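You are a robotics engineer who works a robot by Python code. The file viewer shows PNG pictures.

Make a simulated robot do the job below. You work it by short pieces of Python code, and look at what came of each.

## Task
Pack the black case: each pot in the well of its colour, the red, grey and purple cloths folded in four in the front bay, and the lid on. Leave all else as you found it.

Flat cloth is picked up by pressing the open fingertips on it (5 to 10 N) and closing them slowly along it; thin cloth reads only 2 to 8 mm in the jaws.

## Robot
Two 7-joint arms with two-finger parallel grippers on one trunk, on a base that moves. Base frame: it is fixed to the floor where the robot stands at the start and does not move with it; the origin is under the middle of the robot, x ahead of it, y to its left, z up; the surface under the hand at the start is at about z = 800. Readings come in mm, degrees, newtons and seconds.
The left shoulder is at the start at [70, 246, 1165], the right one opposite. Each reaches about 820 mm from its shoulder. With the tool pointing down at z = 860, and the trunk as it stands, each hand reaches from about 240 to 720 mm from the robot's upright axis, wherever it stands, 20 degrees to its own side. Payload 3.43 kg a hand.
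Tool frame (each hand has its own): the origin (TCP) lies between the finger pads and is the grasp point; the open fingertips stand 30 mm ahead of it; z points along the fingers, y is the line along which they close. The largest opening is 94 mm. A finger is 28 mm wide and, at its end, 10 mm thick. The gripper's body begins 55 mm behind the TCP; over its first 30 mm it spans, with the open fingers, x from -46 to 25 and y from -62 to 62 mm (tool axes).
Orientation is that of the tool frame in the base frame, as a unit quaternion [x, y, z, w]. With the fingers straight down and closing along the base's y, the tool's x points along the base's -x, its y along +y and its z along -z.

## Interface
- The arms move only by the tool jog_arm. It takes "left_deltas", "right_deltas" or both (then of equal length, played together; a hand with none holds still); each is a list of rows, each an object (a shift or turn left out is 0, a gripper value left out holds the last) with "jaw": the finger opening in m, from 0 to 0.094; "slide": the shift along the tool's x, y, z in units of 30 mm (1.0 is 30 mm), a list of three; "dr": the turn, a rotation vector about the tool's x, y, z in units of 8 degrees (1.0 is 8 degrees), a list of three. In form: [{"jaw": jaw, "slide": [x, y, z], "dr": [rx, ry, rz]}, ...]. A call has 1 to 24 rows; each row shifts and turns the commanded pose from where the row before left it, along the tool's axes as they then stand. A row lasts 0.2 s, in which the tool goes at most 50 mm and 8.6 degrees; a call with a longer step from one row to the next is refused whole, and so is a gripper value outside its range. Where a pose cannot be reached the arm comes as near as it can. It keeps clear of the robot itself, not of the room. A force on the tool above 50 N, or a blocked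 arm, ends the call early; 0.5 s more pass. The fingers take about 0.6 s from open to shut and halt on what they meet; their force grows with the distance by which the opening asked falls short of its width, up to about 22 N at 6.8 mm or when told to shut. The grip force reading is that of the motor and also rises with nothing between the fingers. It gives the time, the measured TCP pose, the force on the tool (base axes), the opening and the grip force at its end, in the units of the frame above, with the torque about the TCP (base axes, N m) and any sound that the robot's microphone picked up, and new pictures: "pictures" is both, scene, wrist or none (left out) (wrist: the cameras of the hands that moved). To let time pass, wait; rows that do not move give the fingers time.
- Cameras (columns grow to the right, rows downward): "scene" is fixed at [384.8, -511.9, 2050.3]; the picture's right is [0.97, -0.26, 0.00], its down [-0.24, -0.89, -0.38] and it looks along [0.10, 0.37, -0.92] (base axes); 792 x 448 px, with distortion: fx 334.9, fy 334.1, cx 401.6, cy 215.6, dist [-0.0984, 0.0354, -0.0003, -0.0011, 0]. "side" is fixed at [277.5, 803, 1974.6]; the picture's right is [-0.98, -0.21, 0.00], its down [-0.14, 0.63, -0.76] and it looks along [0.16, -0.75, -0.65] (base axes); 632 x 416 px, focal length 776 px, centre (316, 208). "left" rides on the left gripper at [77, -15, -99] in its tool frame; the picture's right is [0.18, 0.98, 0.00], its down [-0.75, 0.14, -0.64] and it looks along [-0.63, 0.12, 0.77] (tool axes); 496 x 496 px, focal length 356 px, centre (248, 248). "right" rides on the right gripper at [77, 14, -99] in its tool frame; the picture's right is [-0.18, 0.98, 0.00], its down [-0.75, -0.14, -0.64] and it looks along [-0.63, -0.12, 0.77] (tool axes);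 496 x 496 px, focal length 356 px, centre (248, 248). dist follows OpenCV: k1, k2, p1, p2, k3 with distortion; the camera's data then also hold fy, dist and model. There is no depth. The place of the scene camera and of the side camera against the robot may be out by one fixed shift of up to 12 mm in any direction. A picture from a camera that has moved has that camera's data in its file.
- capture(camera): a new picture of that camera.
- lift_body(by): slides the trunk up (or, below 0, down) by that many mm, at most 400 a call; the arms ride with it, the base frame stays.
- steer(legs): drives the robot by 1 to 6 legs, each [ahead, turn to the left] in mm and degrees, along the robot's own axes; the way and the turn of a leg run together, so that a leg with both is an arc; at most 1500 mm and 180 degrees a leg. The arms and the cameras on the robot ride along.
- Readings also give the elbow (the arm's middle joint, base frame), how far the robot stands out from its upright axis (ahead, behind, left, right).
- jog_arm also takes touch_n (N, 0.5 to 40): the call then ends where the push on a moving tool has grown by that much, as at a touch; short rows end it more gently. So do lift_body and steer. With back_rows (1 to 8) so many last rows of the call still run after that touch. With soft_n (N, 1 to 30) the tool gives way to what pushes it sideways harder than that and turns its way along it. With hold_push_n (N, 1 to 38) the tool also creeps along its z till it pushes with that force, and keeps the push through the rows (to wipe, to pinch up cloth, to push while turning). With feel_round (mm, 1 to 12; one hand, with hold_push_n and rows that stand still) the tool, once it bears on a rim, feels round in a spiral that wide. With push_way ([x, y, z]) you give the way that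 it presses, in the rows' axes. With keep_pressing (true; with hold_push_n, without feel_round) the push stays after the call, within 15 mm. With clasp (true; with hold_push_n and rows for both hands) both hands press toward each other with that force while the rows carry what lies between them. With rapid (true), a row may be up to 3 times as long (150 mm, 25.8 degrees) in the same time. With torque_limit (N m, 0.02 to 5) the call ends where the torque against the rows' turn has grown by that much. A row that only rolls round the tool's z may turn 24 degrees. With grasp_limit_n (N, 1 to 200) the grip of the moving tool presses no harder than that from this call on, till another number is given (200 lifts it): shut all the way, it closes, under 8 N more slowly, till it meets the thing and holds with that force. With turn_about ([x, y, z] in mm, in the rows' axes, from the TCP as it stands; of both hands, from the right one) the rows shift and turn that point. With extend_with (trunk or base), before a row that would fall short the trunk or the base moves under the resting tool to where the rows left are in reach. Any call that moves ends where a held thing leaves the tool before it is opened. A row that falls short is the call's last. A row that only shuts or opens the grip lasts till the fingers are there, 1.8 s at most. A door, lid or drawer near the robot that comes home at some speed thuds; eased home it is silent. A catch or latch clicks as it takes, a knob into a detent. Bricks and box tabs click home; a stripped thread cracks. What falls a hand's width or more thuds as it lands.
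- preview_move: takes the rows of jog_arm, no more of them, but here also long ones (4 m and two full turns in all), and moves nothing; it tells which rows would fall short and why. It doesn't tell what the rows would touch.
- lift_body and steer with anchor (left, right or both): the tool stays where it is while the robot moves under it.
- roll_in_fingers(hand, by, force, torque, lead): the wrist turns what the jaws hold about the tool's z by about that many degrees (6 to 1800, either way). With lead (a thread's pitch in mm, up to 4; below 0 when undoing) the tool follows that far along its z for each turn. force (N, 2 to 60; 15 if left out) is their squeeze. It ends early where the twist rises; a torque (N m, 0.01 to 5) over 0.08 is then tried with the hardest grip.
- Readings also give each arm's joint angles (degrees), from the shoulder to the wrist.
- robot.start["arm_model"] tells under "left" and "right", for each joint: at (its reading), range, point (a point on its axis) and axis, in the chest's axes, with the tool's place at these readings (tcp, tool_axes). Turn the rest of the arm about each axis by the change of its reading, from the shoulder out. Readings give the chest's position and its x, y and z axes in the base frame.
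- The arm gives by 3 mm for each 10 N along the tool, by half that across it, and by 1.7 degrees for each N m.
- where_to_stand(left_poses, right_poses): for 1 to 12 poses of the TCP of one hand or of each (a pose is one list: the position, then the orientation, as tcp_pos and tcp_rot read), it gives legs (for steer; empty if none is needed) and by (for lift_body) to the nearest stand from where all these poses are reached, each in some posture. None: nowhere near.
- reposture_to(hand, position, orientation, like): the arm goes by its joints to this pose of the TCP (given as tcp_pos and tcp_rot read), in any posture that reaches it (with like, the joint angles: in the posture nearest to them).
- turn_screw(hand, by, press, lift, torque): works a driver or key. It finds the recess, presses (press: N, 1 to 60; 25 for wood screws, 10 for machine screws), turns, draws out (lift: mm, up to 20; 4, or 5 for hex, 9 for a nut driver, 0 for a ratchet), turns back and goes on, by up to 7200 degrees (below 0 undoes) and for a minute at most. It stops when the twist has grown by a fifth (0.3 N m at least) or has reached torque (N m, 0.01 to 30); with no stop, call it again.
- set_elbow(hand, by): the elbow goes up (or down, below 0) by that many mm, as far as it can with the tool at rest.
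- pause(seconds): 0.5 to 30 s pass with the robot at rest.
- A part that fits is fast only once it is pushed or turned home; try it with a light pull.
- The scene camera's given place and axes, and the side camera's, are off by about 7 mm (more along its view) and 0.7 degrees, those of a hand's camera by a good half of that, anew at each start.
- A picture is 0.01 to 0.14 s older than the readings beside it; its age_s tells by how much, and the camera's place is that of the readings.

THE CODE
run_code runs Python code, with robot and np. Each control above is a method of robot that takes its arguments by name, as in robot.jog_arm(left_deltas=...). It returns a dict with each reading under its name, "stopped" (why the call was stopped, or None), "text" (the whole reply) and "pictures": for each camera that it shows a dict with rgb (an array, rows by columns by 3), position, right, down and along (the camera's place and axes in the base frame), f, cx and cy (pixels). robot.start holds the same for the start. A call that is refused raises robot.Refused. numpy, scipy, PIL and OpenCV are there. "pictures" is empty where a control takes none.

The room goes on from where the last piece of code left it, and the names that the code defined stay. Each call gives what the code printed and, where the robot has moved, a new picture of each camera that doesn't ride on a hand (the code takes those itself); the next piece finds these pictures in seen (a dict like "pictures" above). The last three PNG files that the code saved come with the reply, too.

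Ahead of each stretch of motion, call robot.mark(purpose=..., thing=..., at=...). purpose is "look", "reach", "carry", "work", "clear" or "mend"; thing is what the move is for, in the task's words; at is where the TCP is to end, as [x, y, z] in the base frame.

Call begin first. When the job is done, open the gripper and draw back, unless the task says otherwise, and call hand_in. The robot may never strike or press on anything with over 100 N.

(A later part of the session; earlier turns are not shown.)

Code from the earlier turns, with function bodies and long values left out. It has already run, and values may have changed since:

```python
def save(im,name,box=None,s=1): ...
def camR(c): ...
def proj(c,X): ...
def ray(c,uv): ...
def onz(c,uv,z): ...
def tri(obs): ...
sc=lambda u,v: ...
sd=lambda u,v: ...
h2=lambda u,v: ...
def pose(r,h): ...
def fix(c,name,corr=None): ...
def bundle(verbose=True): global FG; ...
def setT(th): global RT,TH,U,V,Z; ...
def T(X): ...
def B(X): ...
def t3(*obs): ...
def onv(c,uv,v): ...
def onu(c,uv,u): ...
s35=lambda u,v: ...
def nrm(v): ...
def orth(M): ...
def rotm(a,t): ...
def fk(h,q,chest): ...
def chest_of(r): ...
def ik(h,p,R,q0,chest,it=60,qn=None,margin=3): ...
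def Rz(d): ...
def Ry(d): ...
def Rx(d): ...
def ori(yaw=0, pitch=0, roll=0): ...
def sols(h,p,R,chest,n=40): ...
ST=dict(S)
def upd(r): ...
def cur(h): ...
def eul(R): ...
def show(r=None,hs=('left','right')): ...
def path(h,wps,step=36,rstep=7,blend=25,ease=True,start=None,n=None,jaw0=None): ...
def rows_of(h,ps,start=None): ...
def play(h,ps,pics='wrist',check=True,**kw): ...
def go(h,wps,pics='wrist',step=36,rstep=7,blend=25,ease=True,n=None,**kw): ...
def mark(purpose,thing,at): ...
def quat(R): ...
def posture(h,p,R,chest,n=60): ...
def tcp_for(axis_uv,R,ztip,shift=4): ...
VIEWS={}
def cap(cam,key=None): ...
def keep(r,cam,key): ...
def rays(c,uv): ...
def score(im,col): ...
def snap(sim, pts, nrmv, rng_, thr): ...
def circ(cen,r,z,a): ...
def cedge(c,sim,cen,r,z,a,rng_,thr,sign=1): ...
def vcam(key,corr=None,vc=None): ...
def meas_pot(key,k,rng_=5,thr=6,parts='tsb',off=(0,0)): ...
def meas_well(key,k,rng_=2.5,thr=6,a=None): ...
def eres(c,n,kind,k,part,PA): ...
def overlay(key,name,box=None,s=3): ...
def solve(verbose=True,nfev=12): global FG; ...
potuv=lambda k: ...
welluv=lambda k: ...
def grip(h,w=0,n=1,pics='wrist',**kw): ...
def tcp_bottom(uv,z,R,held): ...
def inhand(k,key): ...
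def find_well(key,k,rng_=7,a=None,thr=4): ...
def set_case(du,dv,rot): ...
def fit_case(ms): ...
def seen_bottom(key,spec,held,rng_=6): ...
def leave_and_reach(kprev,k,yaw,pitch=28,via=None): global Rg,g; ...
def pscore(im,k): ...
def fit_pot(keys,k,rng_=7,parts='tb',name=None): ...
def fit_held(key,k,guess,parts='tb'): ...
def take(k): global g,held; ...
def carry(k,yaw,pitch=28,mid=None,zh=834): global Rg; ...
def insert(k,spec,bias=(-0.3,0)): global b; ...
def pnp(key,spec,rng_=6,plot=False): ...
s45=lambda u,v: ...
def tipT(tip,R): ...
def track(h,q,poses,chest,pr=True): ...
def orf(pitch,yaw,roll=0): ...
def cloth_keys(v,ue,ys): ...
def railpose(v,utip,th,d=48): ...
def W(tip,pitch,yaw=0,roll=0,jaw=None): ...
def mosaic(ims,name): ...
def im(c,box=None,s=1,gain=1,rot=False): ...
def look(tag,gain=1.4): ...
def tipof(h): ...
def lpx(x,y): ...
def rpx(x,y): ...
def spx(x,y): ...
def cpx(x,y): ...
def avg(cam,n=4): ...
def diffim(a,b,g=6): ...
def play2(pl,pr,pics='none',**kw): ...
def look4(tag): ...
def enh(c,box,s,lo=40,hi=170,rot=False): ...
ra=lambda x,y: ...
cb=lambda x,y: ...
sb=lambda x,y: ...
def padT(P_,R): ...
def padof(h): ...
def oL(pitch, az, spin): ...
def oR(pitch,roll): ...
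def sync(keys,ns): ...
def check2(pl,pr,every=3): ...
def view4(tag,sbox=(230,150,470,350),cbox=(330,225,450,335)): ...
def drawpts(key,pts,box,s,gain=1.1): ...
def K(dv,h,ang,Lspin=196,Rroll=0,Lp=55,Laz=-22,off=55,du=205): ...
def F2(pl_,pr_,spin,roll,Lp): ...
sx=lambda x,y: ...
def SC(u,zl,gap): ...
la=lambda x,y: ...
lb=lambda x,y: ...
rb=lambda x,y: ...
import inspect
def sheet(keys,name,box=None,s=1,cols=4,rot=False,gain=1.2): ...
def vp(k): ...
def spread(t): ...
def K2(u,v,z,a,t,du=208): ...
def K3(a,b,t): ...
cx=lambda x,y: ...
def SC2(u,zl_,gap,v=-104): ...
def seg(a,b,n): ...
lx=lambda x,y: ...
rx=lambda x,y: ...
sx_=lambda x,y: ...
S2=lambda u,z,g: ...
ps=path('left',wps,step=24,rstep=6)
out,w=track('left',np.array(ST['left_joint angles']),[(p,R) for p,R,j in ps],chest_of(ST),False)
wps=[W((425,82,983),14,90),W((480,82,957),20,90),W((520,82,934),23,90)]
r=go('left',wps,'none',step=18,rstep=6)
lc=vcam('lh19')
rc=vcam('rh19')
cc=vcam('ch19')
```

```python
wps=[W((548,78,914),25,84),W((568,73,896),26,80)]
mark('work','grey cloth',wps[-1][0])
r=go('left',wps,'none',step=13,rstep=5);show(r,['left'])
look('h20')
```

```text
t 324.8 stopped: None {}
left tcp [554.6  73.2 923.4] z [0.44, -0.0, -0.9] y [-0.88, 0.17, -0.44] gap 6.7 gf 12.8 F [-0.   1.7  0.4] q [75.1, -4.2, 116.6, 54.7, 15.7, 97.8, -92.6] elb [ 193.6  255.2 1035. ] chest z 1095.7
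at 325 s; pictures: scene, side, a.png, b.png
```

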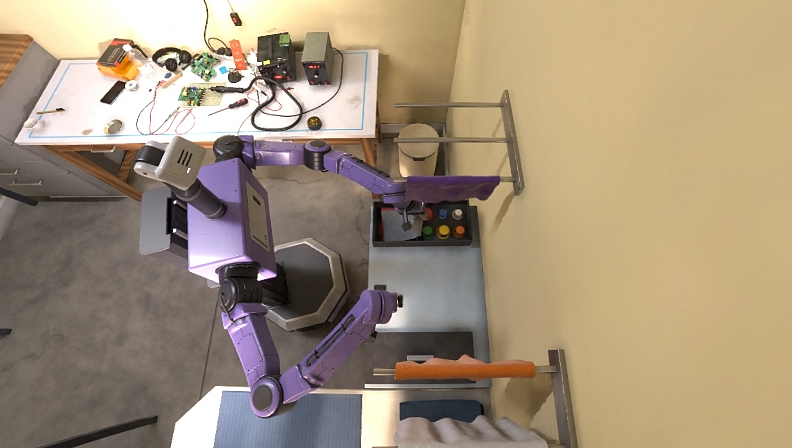

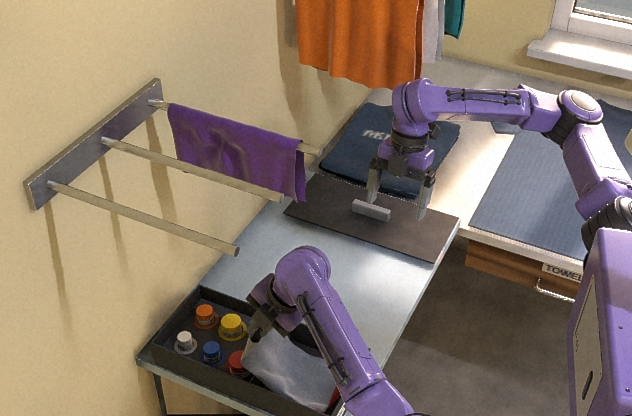

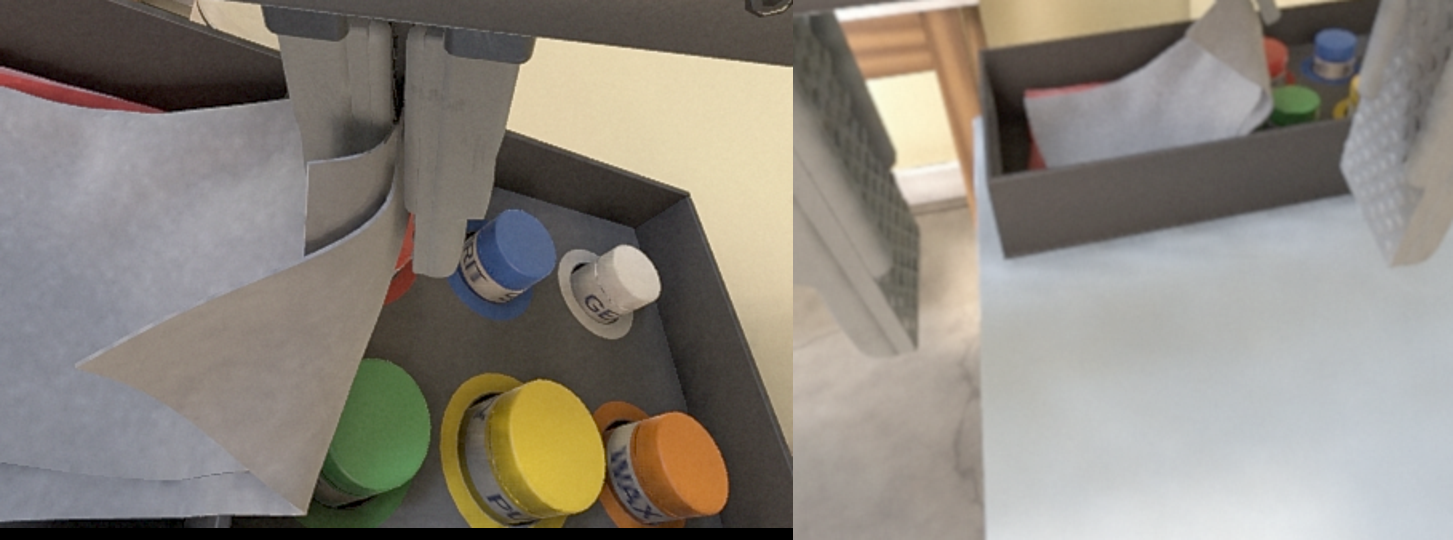

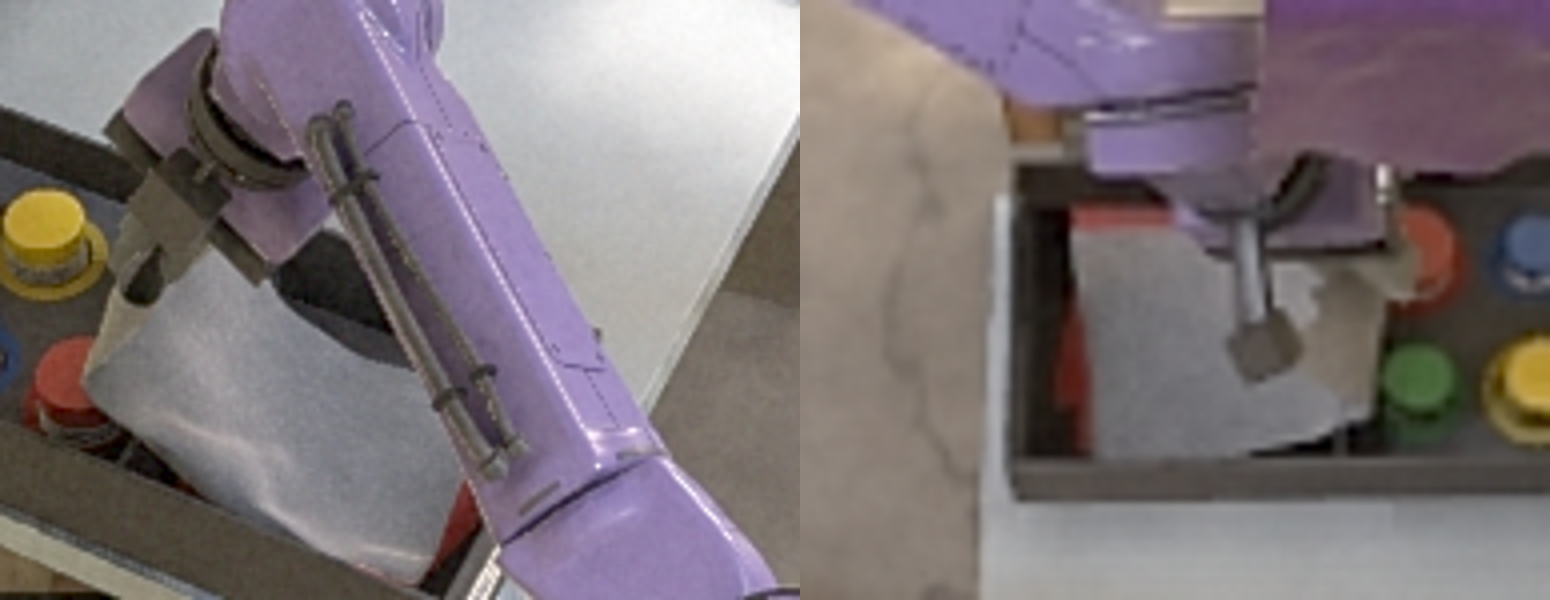

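```python
lc=vcam('lh20');rc=vcam('rh20');cc=vcam('ch20');sc_=vcam('sh20')
print('tail fold corner',t3((rc,rpx(1026,101)),(cc,cpx(1073,232)),(sc_,spx(413,585))))
for x,y in[(1085,330),(1095,455),(1230,455)]: print('scene',T(onz(cc,cpx(x,y),822)).round())
for x,y in[(0,520),(120,517),(0,463),(100,477),(0,88),(160,113)]: print('left',(x,y),T(onz(lc,lpx(x,y),820)).round(),T(onz(lc,lpx(x,y),832)).round())
print('bulge',t3((lc,lpx(305,513)),(cc,cpx(1370,415))))
```

```text
tail fold corner (array([405. , 127.4, 825. ]), [array([-0.6, -0.6]), array([-0.4, -0.2]), array([-0.3, -0.4])])
scene [414.  73. 822.]
scene [420.   5. 822.]
scene [488.   4. 822.]
left (0, 520) [497.  12. 820.] [498.  11. 832.]
left (120, 517) [524.  14. 820.] [523.  13. 832.]
left (0, 463) [492.  24. 820.] [493.  22. 832.]
left (100, 477) [516.  23. 820.] [516.  21. 832.]
left (0, 88) [448. 135. 820.] [452. 127. 832.]
left (160, 113) [500. 144. 820.] [500. 135. 832.]
bulge (array([558. ,  12. , 863.7]), [array([ 3.3, -3.8]), array([ 0.3, -0.3])])
at 325 s; pictures: none, as the robot has not moved
```

```python
def WL(tip,p,az,spin=90,jaw=None): R=oL(p,az,spin);return (tipT(tip,R),R,jaw)
wps=[WL((548,74,900),27,1,83),WL((525,77,894),30,3,86),WL((500,79,885),34,6,89),WL((478,81,871),39,8),WL((464,83,856),43,10),WL((458,83,844),46,10)]
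ps=path('left',wps,step=12,rstep=4,blend=10)
out,w=track('left',np.array(ST['left_joint angles']),[(p,R) for p,R,j in ps],chest_of(ST),False);print(w,len(ps),out[-1][0])
mark('work','grey cloth',wps[-1][0])
r=play('left',ps,'none');show(r,['left'])
look('h21')
```

```text
0.006449476899043829 14 [ 58.6  16.2 104.4 101.8 -15.6 104.2 -50.5]
t 328.7 stopped: None {}
left tcp [437.1  79.3 865.4] z [0.71, 0.13, -0.7] y [-0.69, -0.12, -0.72] gap 6.7 gf 12.7 F [1.  3.3 1.4] q [58.1, 16.0, 105.1, 101.7, -16.2, 104.7, -51.5] elb [137.  342.9 951. ] chest z 1095.7
at 329 s; pictures: scene, side, a.png, b.png
```

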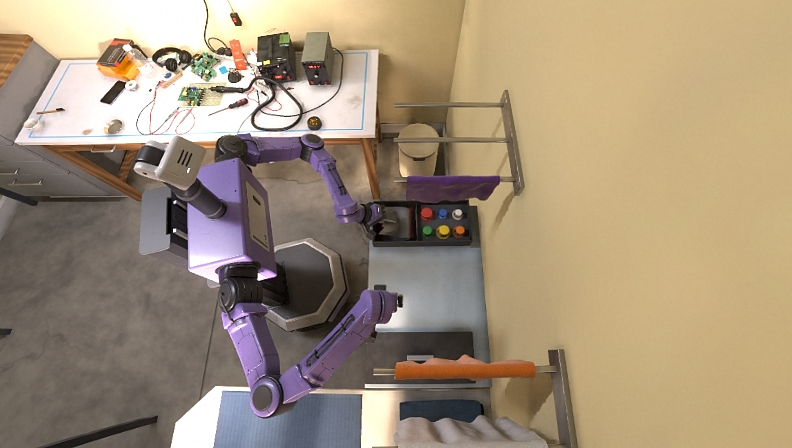

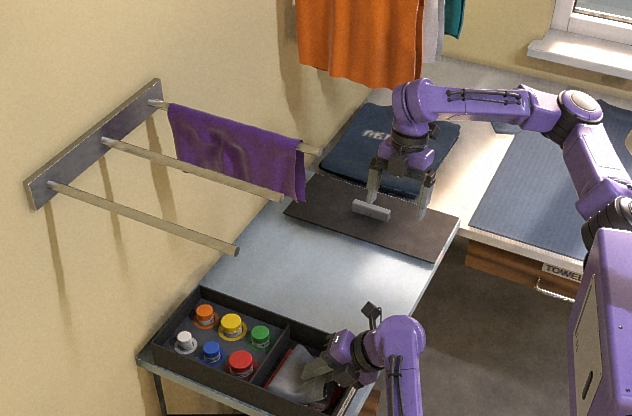

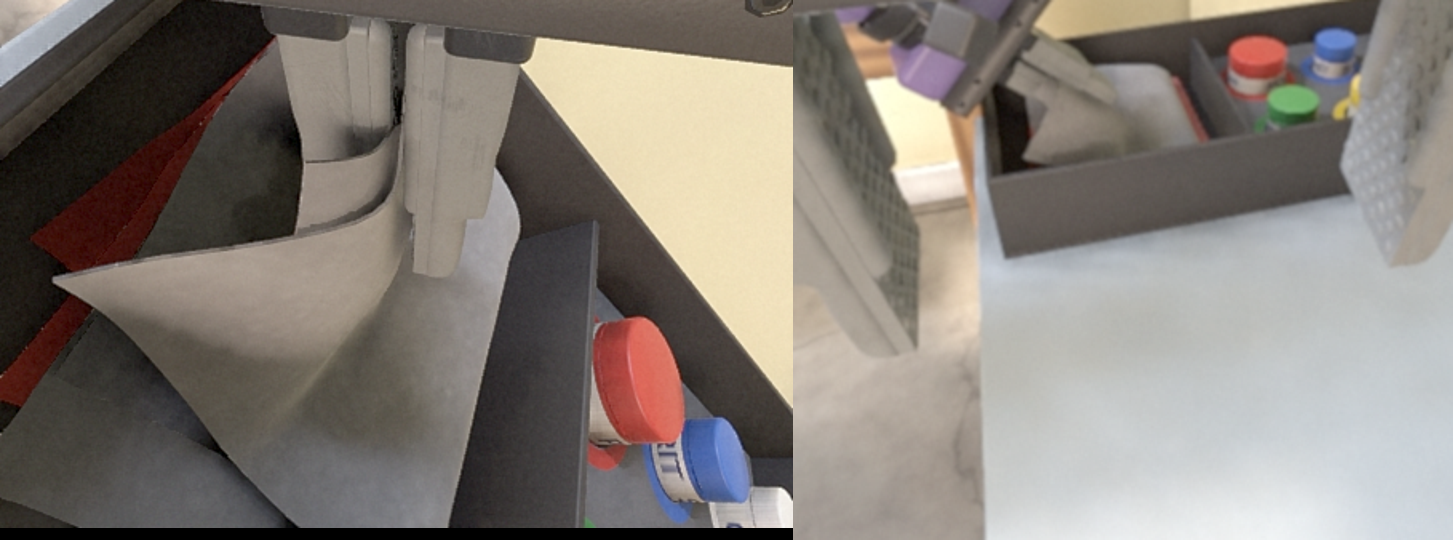

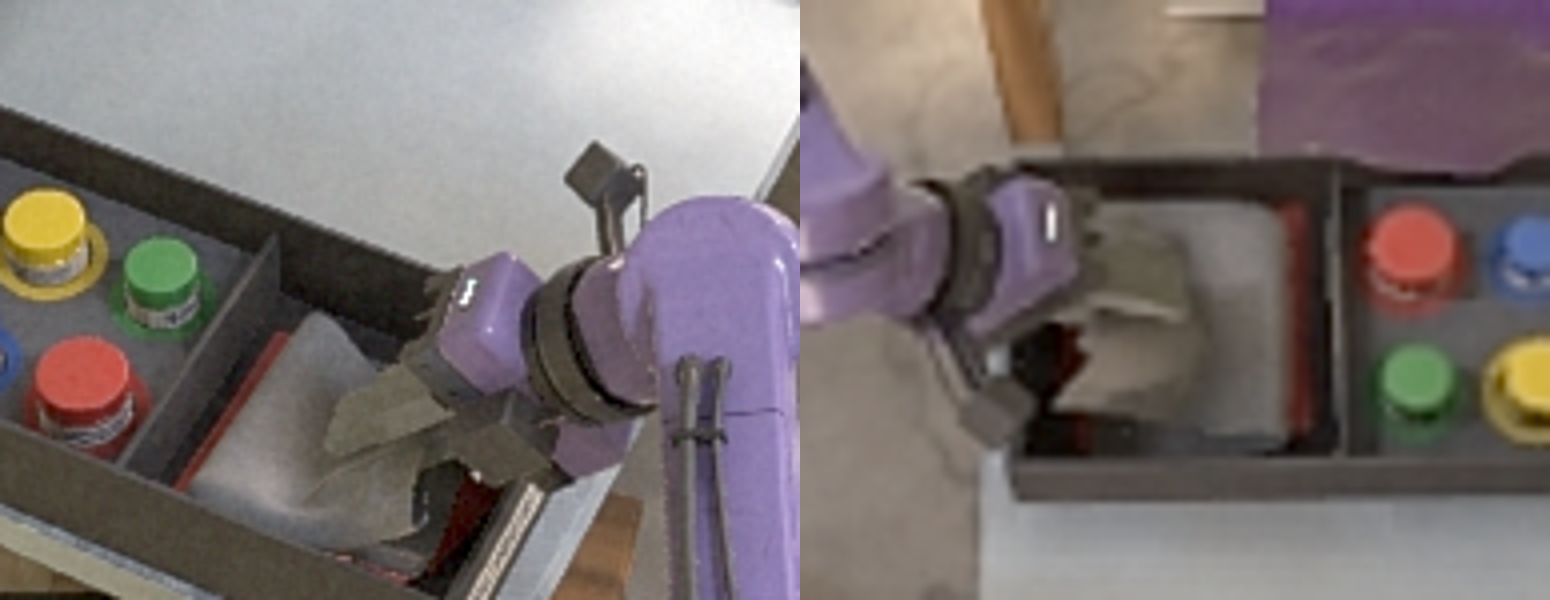

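```python
p,R=cur('left');zt=T(R[:,2]);yt=T(R[:,1])
p1=p-6*yt+[1,-1,0]
ps=[(p-2*yt,R,20),(p1,R,20),(p1,R,20)]+path('left',[(p1-56*zt,R,20),WL((396,76,920),46,8,90,22),W((372,80,1010),45,66,0,30)],start=(p1,R),jaw0=20,step=17,rstep=6,blend=10)
mark('clear','grey cloth',ps[-1][0])
r=play('left',ps,'none');show(r,['left'])
look('h22')
mosaic([im(VIEWS['lh22'],(0,0,496,400),1.7,1.4,True),im(VIEWS['rh22'],(230,200,400,320),5,1.4,True)],'a.png')
```

```text
t 332.3 stopped: None {}
left tcp [ 349.5   79.8 1030.3] z [0.71, 0.0, -0.71] y [-0.65, 0.4, -0.65] gap 28.8 gf 0.1 F [0.7 2.8 0.5] q [80.7, 24.8, 109.8, 124.0, 4.6, 121.6, -82.8] elb [ 150.1  392.7 1061. ] chest z 1095.9
at 332 s; pictures: scene, side, b.png, a.png
```

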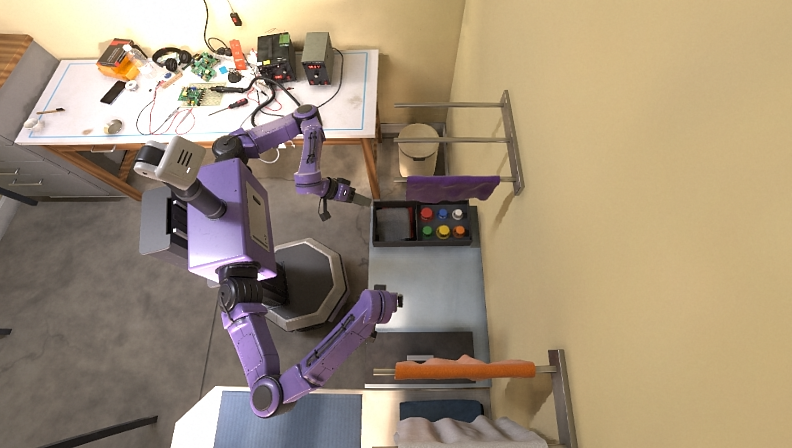

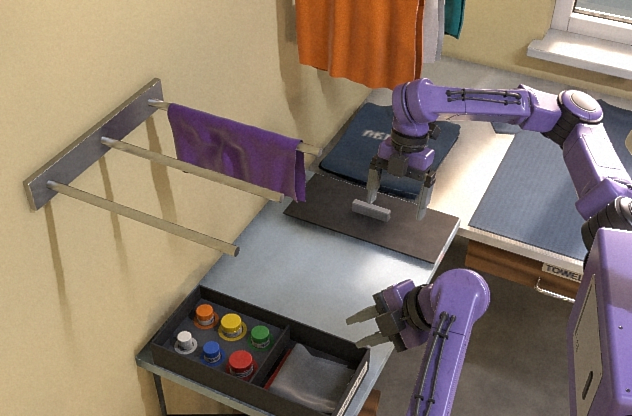

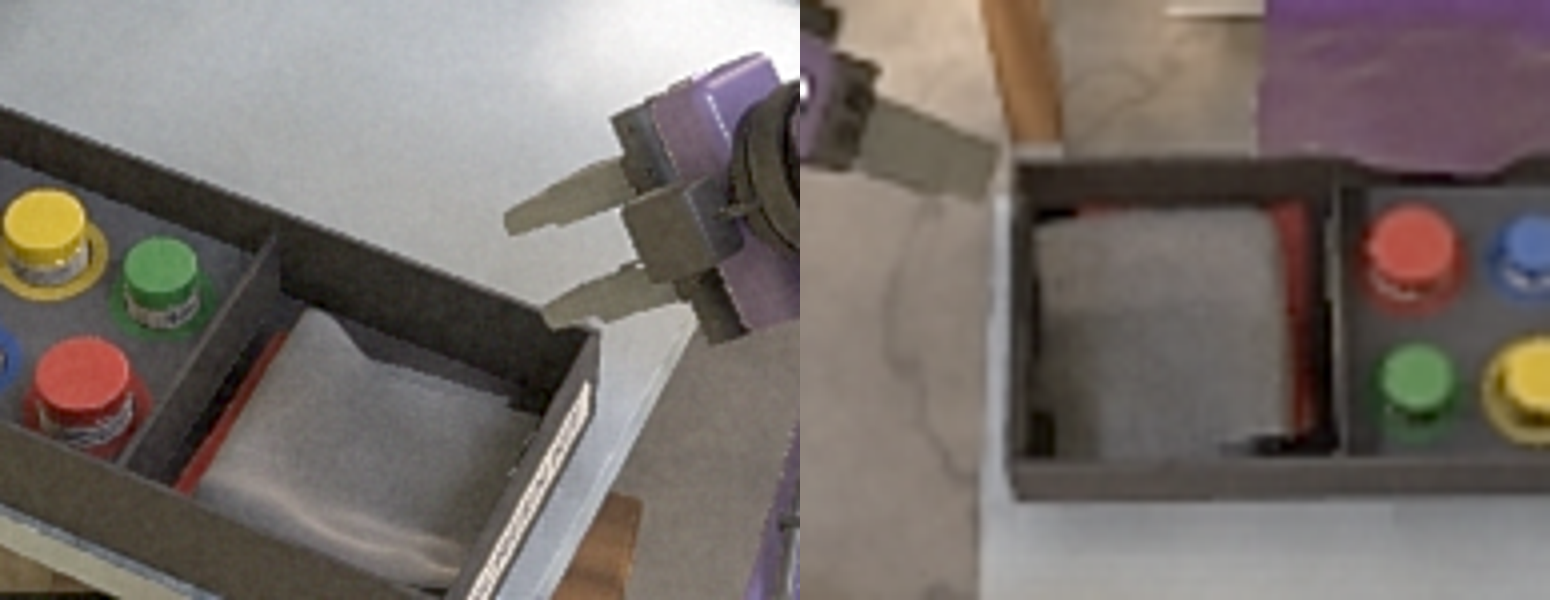

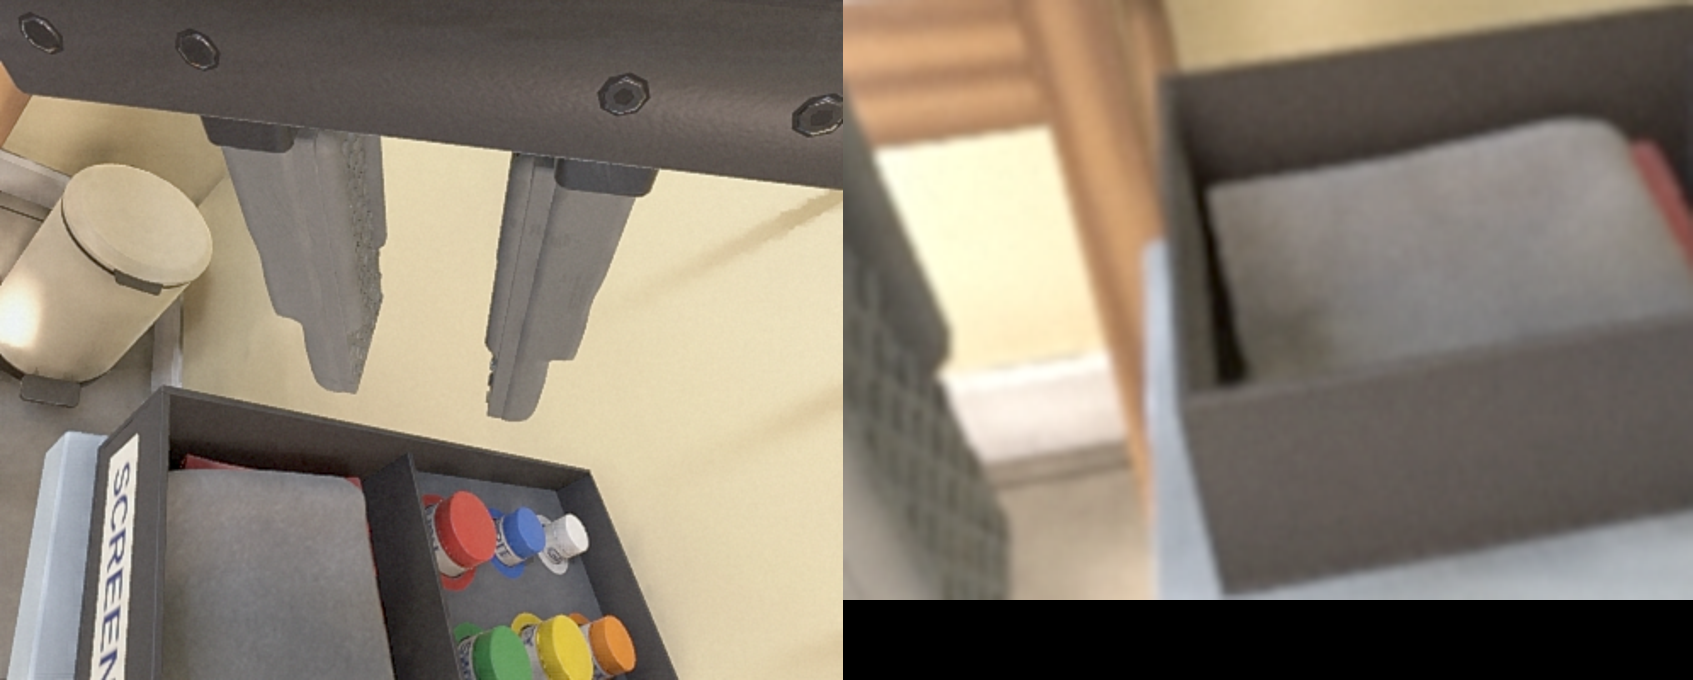

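```python
wps=[W((385,50,1135),68,28,0,50),W((438,16,1222),86,3,0,60),W((480,12.5,1236),90,0,0,60)]
ps=path('left',wps,step=30,rstep=7)
out,w=track('left',np.array(ST['left_joint angles']),[(p,R) for p,R,j in ps],chest_of(ST),False)
for o in out[::3]+out[-1:]: print('   ',o[0].round().astype(int),'%.1f'%o[1],'elb',o[2].round(),'wr',o[3].round())
assert w<1.5
mark('reach','purple cloth',(522,12.5,1235))
r=play('left',ps,'none');show(r,['left'])
look4('p1')
mosaic([im(VIEWS['lp1'],(0,0,496,400),2.2,1.3,True)],'a.png')
mosaic([im(VIEWS['sp1'],(240,110,380,230),6,1.3),im(VIEWS['cp1'],(375,160,445,220),11,1.3)],'b.png')
```

```text
[ 83  24 109 124   4 122 -85] 0.0 elb [ 153.  391. 1072.] wr [ 211.   75. 1170.]
    [ 94  23 105 124   3 120 -96] 0.0 elb [ 158.  383. 1121.] wr [ 193.   57. 1195.]
    [ 101   22  104  123    3  114 -108] 0.0 elb [ 154.  378. 1156.] wr [ 183.   49. 1217.]
    [ 109   17   99  116   -2  107 -118] 0.0 elb [ 156.  354. 1191.] wr [ 204.   24. 1231.]
    [ 109   13   96  105   -6   95 -124] 0.0 elb [ 163.  335. 1195.] wr [ 252.   13. 1236.]
    [ 109   12   96  103   -6   94 -124] 0.0 elb [ 165.  332. 1194.] wr [ 260.   13. 1236.]
t 335.6 stopped: None {}
left tcp [ 450.4   12.1 1236.3] z [1.0, 0.0, 0.0] y [-0.0, 1.0, 0.0] gap 58.8 gf 0.2 F [2.3 5.4 1.9] q [109.6, 12.4, 95.8, 103.0, -6.1, 93.6, -123.4] elb [ 164.8  331.4 1196. ] chest z 1095.8
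at 336 s; pictures: scene, side, a.png, b.png
```

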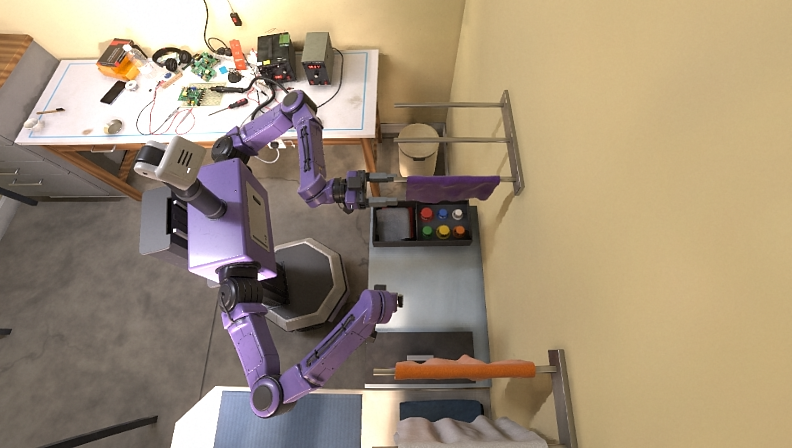

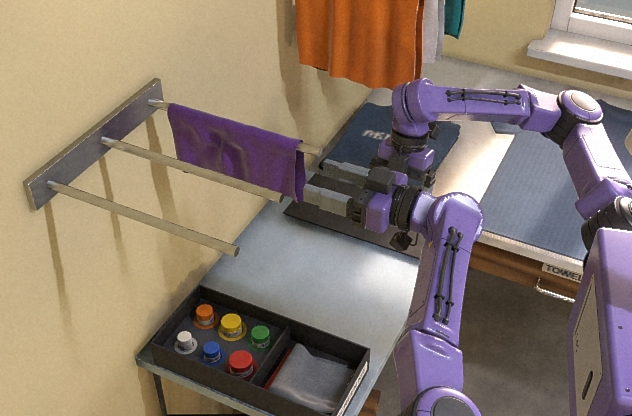

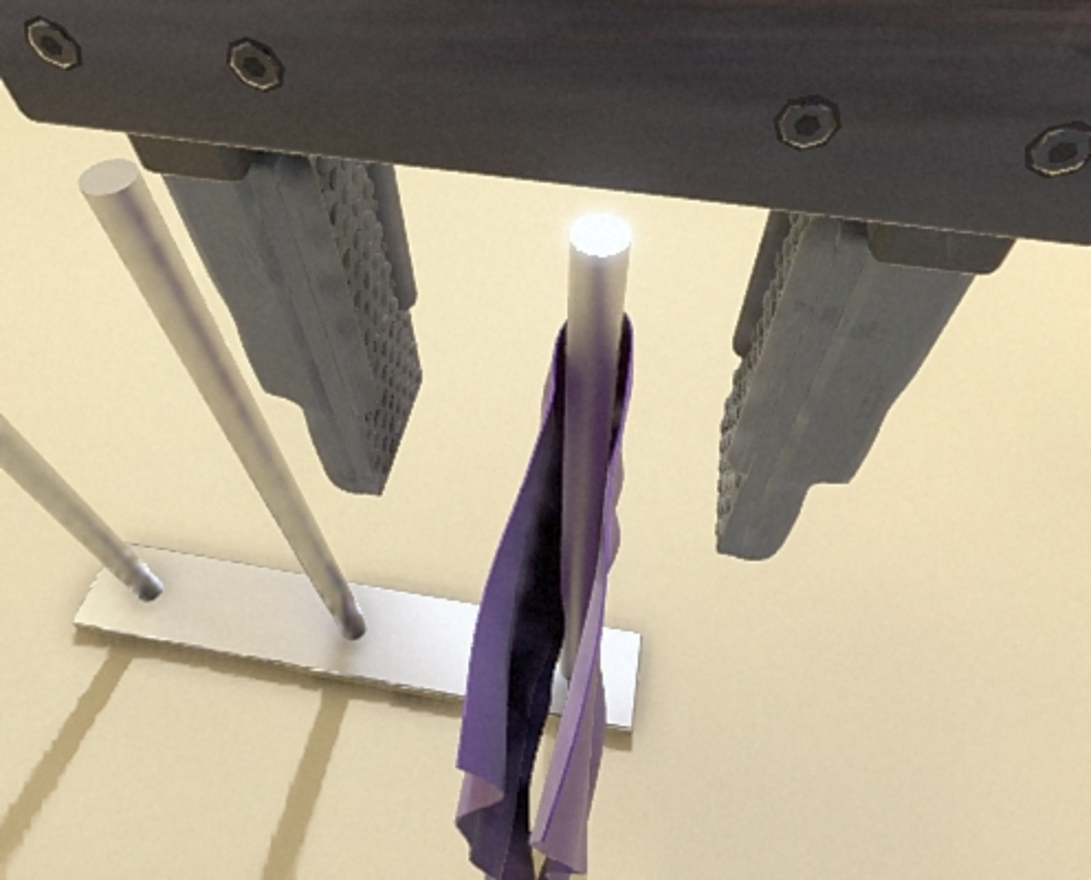

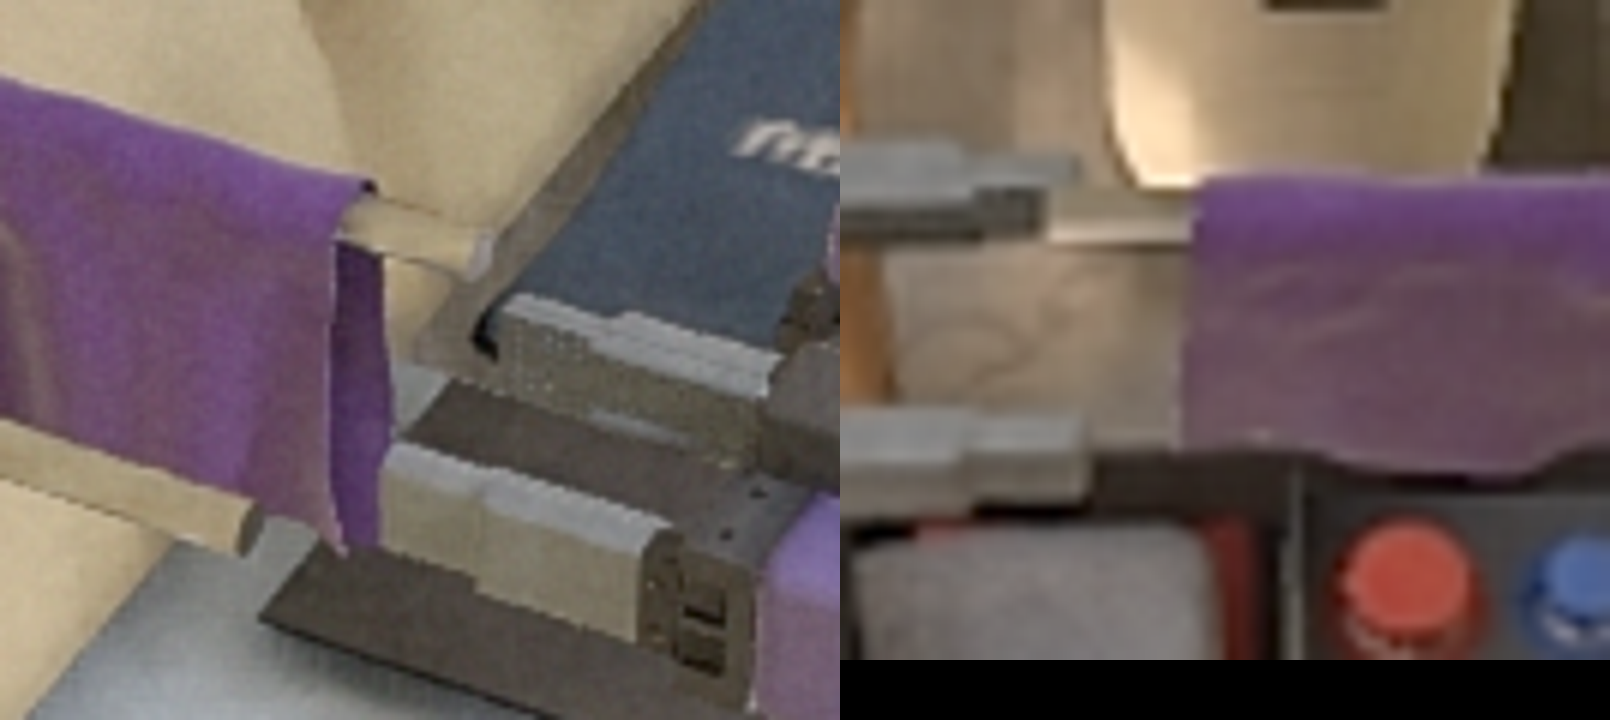

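```python
lc=vcam('lp1');sc_=vcam('sp1');cc=vcam('cp1')
lx=lambda x,y:(496-x/2.2-.5,400-y/2.2-.5); sx_=lambda x,y:(240+x/6-.5,110+y/6-.5)
def curve_match(pl_,ps_):
    pl_=np.array(pl_,float);ps_=np.array(ps_,float);res=[]
    for a in pl_:
        best=None
        for t in np.linspace(0,len(ps_)-1,80):
            b=[np.interp(t,range(len(ps_)),ps_[:,k]) for k in(0,1)]
            X,e=t3((lc,lx(*a)),(sc_,sx_(*b)));er=sum(np.linalg.norm(x) for x in e)
            if best is None or er<best[0]: best=(er,X)
        print(a,best[1].round(),round(best[0],1))
curve_match([(548,420),(520,500),(497,560),(478,620),(457,767)],[(333,240),(331,320),(328,400),(332,500),(345,555)])
curve_match([(622,420),(608,500),(600,560),(580,660),(533,843)],[(383,255),(386,340),(393,430),(388,500),(380,548)])
print('rail tip',t3((lc,lx(600,234)),(sc_,sx_(480,254))))
for X in[(505,22,1235),(505,3,1235)]: print(X,(np.array([496,400])-proj(lc,B(X))[0])*2.2)
```

```text
[548. 420.] [ 512.   18. 1267.] 0.5
[520. 500.] [ 512.   21. 1244.] 0.0
[497. 560.] [ 511.   23. 1229.] 0.5
[478. 620.] [ 510.   24. 1215.] 0.5
[457. 767.] [ 508.   21. 1189.] 0.1
[622. 420.] [ 506.    1. 1266.] 0.4
[608. 500.] [ 505.    1. 1244.] 0.6
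[600. 560.] [ 504.    1. 1230.] 0.1
[580. 660.] [ 503.    2. 1209.] 0.5
[533. 843.] [ 505.    6. 1180.] 0.1
rail tip (array([ 472.6,   11.9, 1290.9]), [array([ 1.2, -1. ]), array([ 0.4, -0.3])])
(505, 22, 1235) [507.4 522.9]
(505, 3, 1235) [596.3 537.9]
at 336 s; pictures: none, as the robot has not moved
```

```python
r=go('left',[W((554,12,1235),90,0,0,52)],'none',step=18)
show(r,['left'])
cap('left','lp2a')
r=grip('left',0,1,'none');show(r,['left'])
look4('p2')
mosaic([im(VIEWS['lp2a'],(80,0,420,400),2.0,1.4,True),im(VIEWS['lp2'],(80,0,420,400),2.0,1.4,True)],'a.png')
mosaic([im(VIEWS['sp2'],(220,110,360,230),6,1.3),im(VIEWS['cp2'],(375,160,445,220),11,1.3)],'b.png')
wps=[W((450,12,1237),89,0),W((400,13,1236),83,0),W((350,16,1230),74,0),W((310,22,1212),64,0),W((288,32,1185),55,0),W((288,58,1140),40,12),W((300,80,1085),22,42),W((320,78,1030),10,76),W((338,72,1003),8,90)]
ps=path('left',wps,step=26,rstep=7)
out,w=track('left',np.array(ST['left_joint angles']),[(p,R) for p,R,j in ps],chest_of(ST),False)
for o in out[::2]+out[-1:]: print('   ',o[0].round().astype(int),'%.1f'%o[1],'elb',o[2].round(),'wr',o[3].round())
rows=rows_of('left',ps);print(len(rows),robot.preview_move(left_deltas=rows[:24])['text'])
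```

```text
t 337.3 stopped: None {}
left tcp [ 523.5   12.3 1235.1] z [1.0, -0.0, 0.0] y [0.0, 1.0, 0.0] gap 50.9 gf 0.0 F [2.5 5.6 1.7] q [104.9, 6.8, 96.9, 86.5, -4.3, 79.8, -122.9] elb [ 180.7  305.5 1174. ] chest z 1096.1
t 338.1 stopped: None {}
left tcp [ 523.7   12.3 1234.9] z [1.0, -0.0, 0.0] y [0.0, 1.0, 0.0] gap 6.7 gf 22.4 F [2.8 5.8 1.7] q [104.8, 6.8, 96.9, 86.5, -4.3, 79.8, -122.9] elb [ 180.7  305.5 1174. ] chest z 1096.1
    [ 106    8   97   90   -5   82 -123] 0.0 elb [ 178.  312. 1178.] wr [ 320.   13. 1236.]
    [ 109   12   96  101   -5   92 -124] 0.0 elb [ 167.  329. 1193.] wr [ 270.   12. 1238.]
    [ 113   15   97  110   -3  100 -125] 0.0 elb [ 154.  340. 1211.] wr [ 220.   12. 1245.]
    [ 117   16  101  116    5  109 -129] 0.0 elb [ 141.  346. 1231.] wr [ 172.   14. 1268.]
    [ 120   18  106  120   16  117 -133] 0.0 elb [ 130.  350. 1246.] wr [ 131.   18. 1295.]
    [ 120   19  110  122   28  124 -137] 0.0 elb [ 126.  357. 1245.] wr [ 110.   28. 1310.]
    [ 115   21  112  122   33  128 -135] 0.0 elb [ 132.  369. 1225.] wr [ 127.   44. 1311.]
    [ 110   22  113  120   36  130 -130] 0.0 elb [ 139.  377. 1202.] wr [ 155.   59. 1307.]
    [ 106   22  113  117   36  134 -123] 0.0 elb [ 145.  378. 1185.] wr [ 181.   65. 1301.]
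    [ 102   22  114  114   37  136 -116] 0.0 elb [ 151.  381. 1164.] wr [ 210.   76. 1292.]
    [  98   21  114  111   35  138 -107] 0.0 elb [ 157.  376. 1147.] wr [ 235.   77. 1278.]
    [ 95  20 113 108  33 141 -98] 0.0 elb [ 164.  370. 1131.] wr [ 259.   76. 1263.]
    [ 90  18 114 104  31 142 -89] 0.0 elb [ 169.  363. 1110.] wr [ 284.   77. 1245.]
    [ 87  16 114 101  27 142 -80] 0.0 elb [ 174.  353. 1093.] wr [ 304.   73. 1225.]
    [ 86  15 114 101  27 142 -79] 0.0 elb [ 175.  351. 1090.] wr [ 307.   72. 1221.]
28 every row is in reach
at 339 s; pictures: scene, side, a.png, b.png
```

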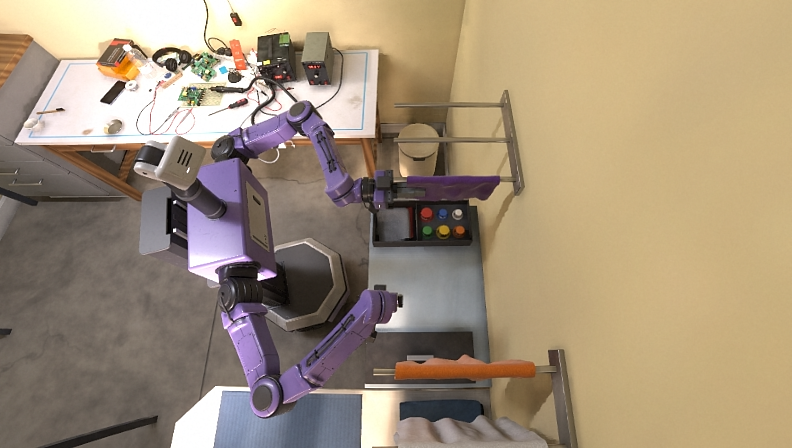

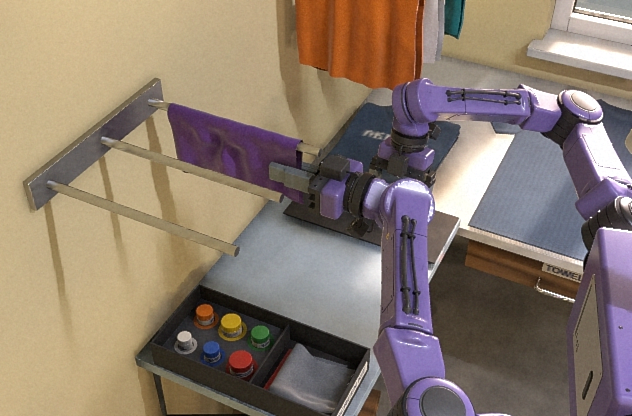

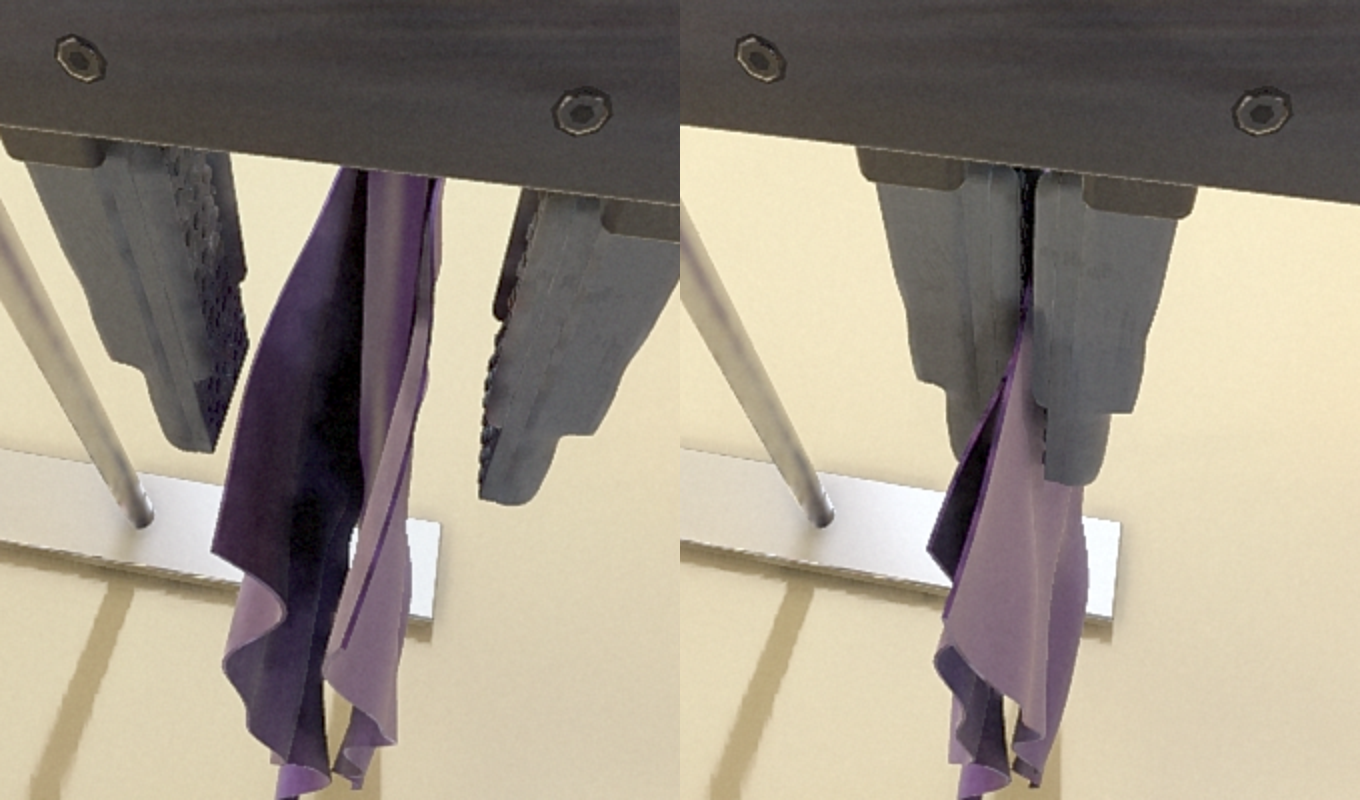

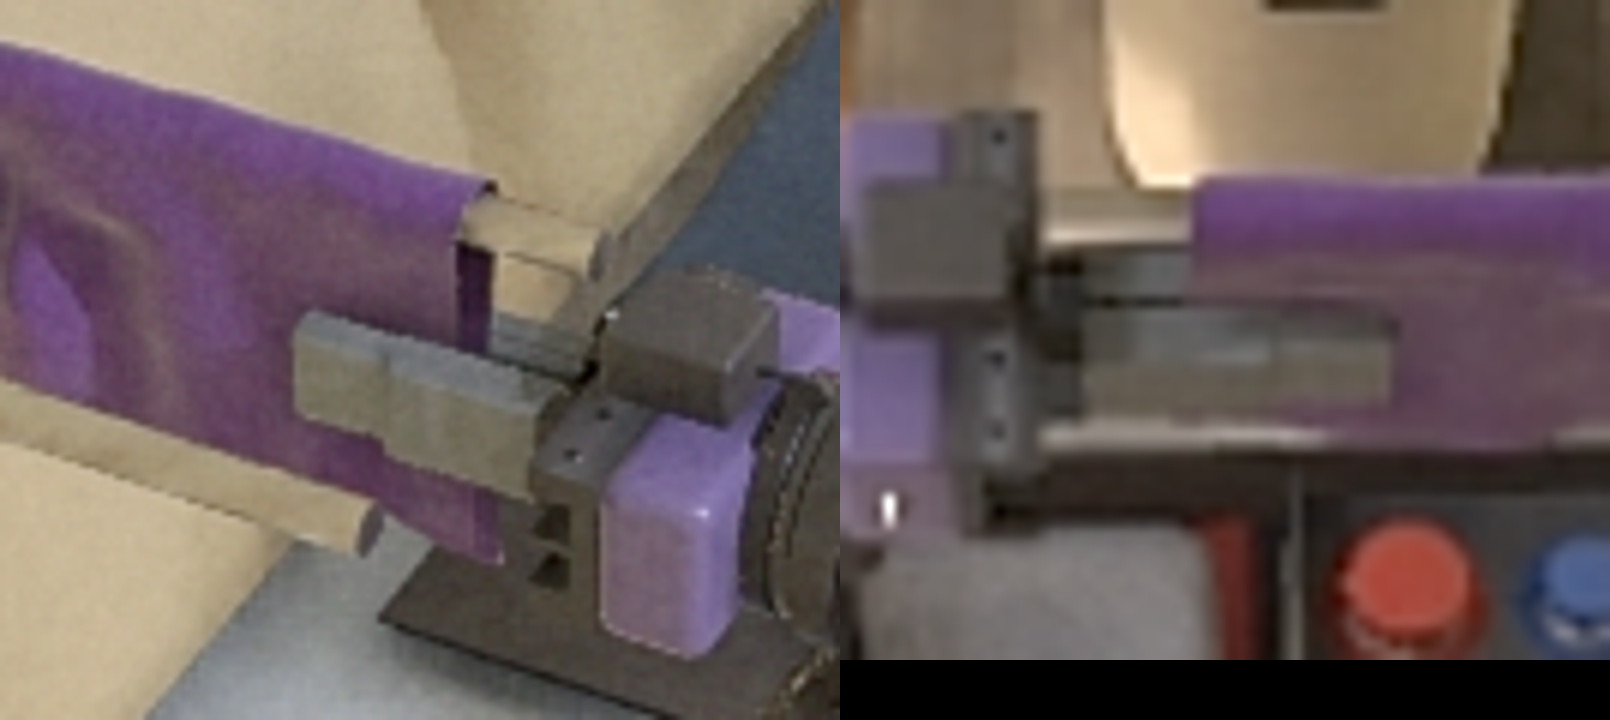

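```python
wps=[W((450,12,1237),89,0),W((400,13,1236),83,0),W((350,16,1230),74,0),W((310,22,1212),64,0),W((288,32,1185),55,0),W((288,58,1140),40,12),W((300,76,1085),22,44),W((322,70,1030),10,78),W((340,66,1008),8,90)]
ps=path('left',wps,step=26,rstep=7,n=24)
rows=rows_of('left',ps);print(max(np.linalg.norm(x['dr']) for x in rows)*8,max(np.linalg.norm(x['slide']) for x in rows)*30)
if max(np.linalg.norm(x['dr']) for x in rows)*8>8.55: ps=path('left',wps,step=26,rstep=7)
mark('carry','purple cloth',wps[-1][0])
r=play('left',ps,'none');show(r,['left'])
look4('p3')
mosaic([im(VIEWS['lp3'],(0,0,496,400),1.6,1.3,True),im(VIEWS['rp3'],(200,100,450,330),3.0,1.2,True)],'a.png')
mosaic([im(VIEWS['sp3'],(230,220,470,416),3.4,1.1),im(VIEWS['cp3'],(320,170,450,270),6.5,1.1)],'b.png')
```

```text
7.915910285675361 29.401952489651396
t 343.8 stopped: None {}
left tcp [ 336.1   65.4 1037.6] z [0.14, 0.0, -0.99] y [-0.99, 0.0, -0.14] gap 6.7 gf 21.6 F [-0.2  0.8  0. ] q [86.4, 13.7, 114.3, 99.2, 25.1, 143.8, -79.5] elb [ 178.   344.1 1092. ] chest z 1097.2
at 344 s; pictures: scene, side, a.png, b.png
```

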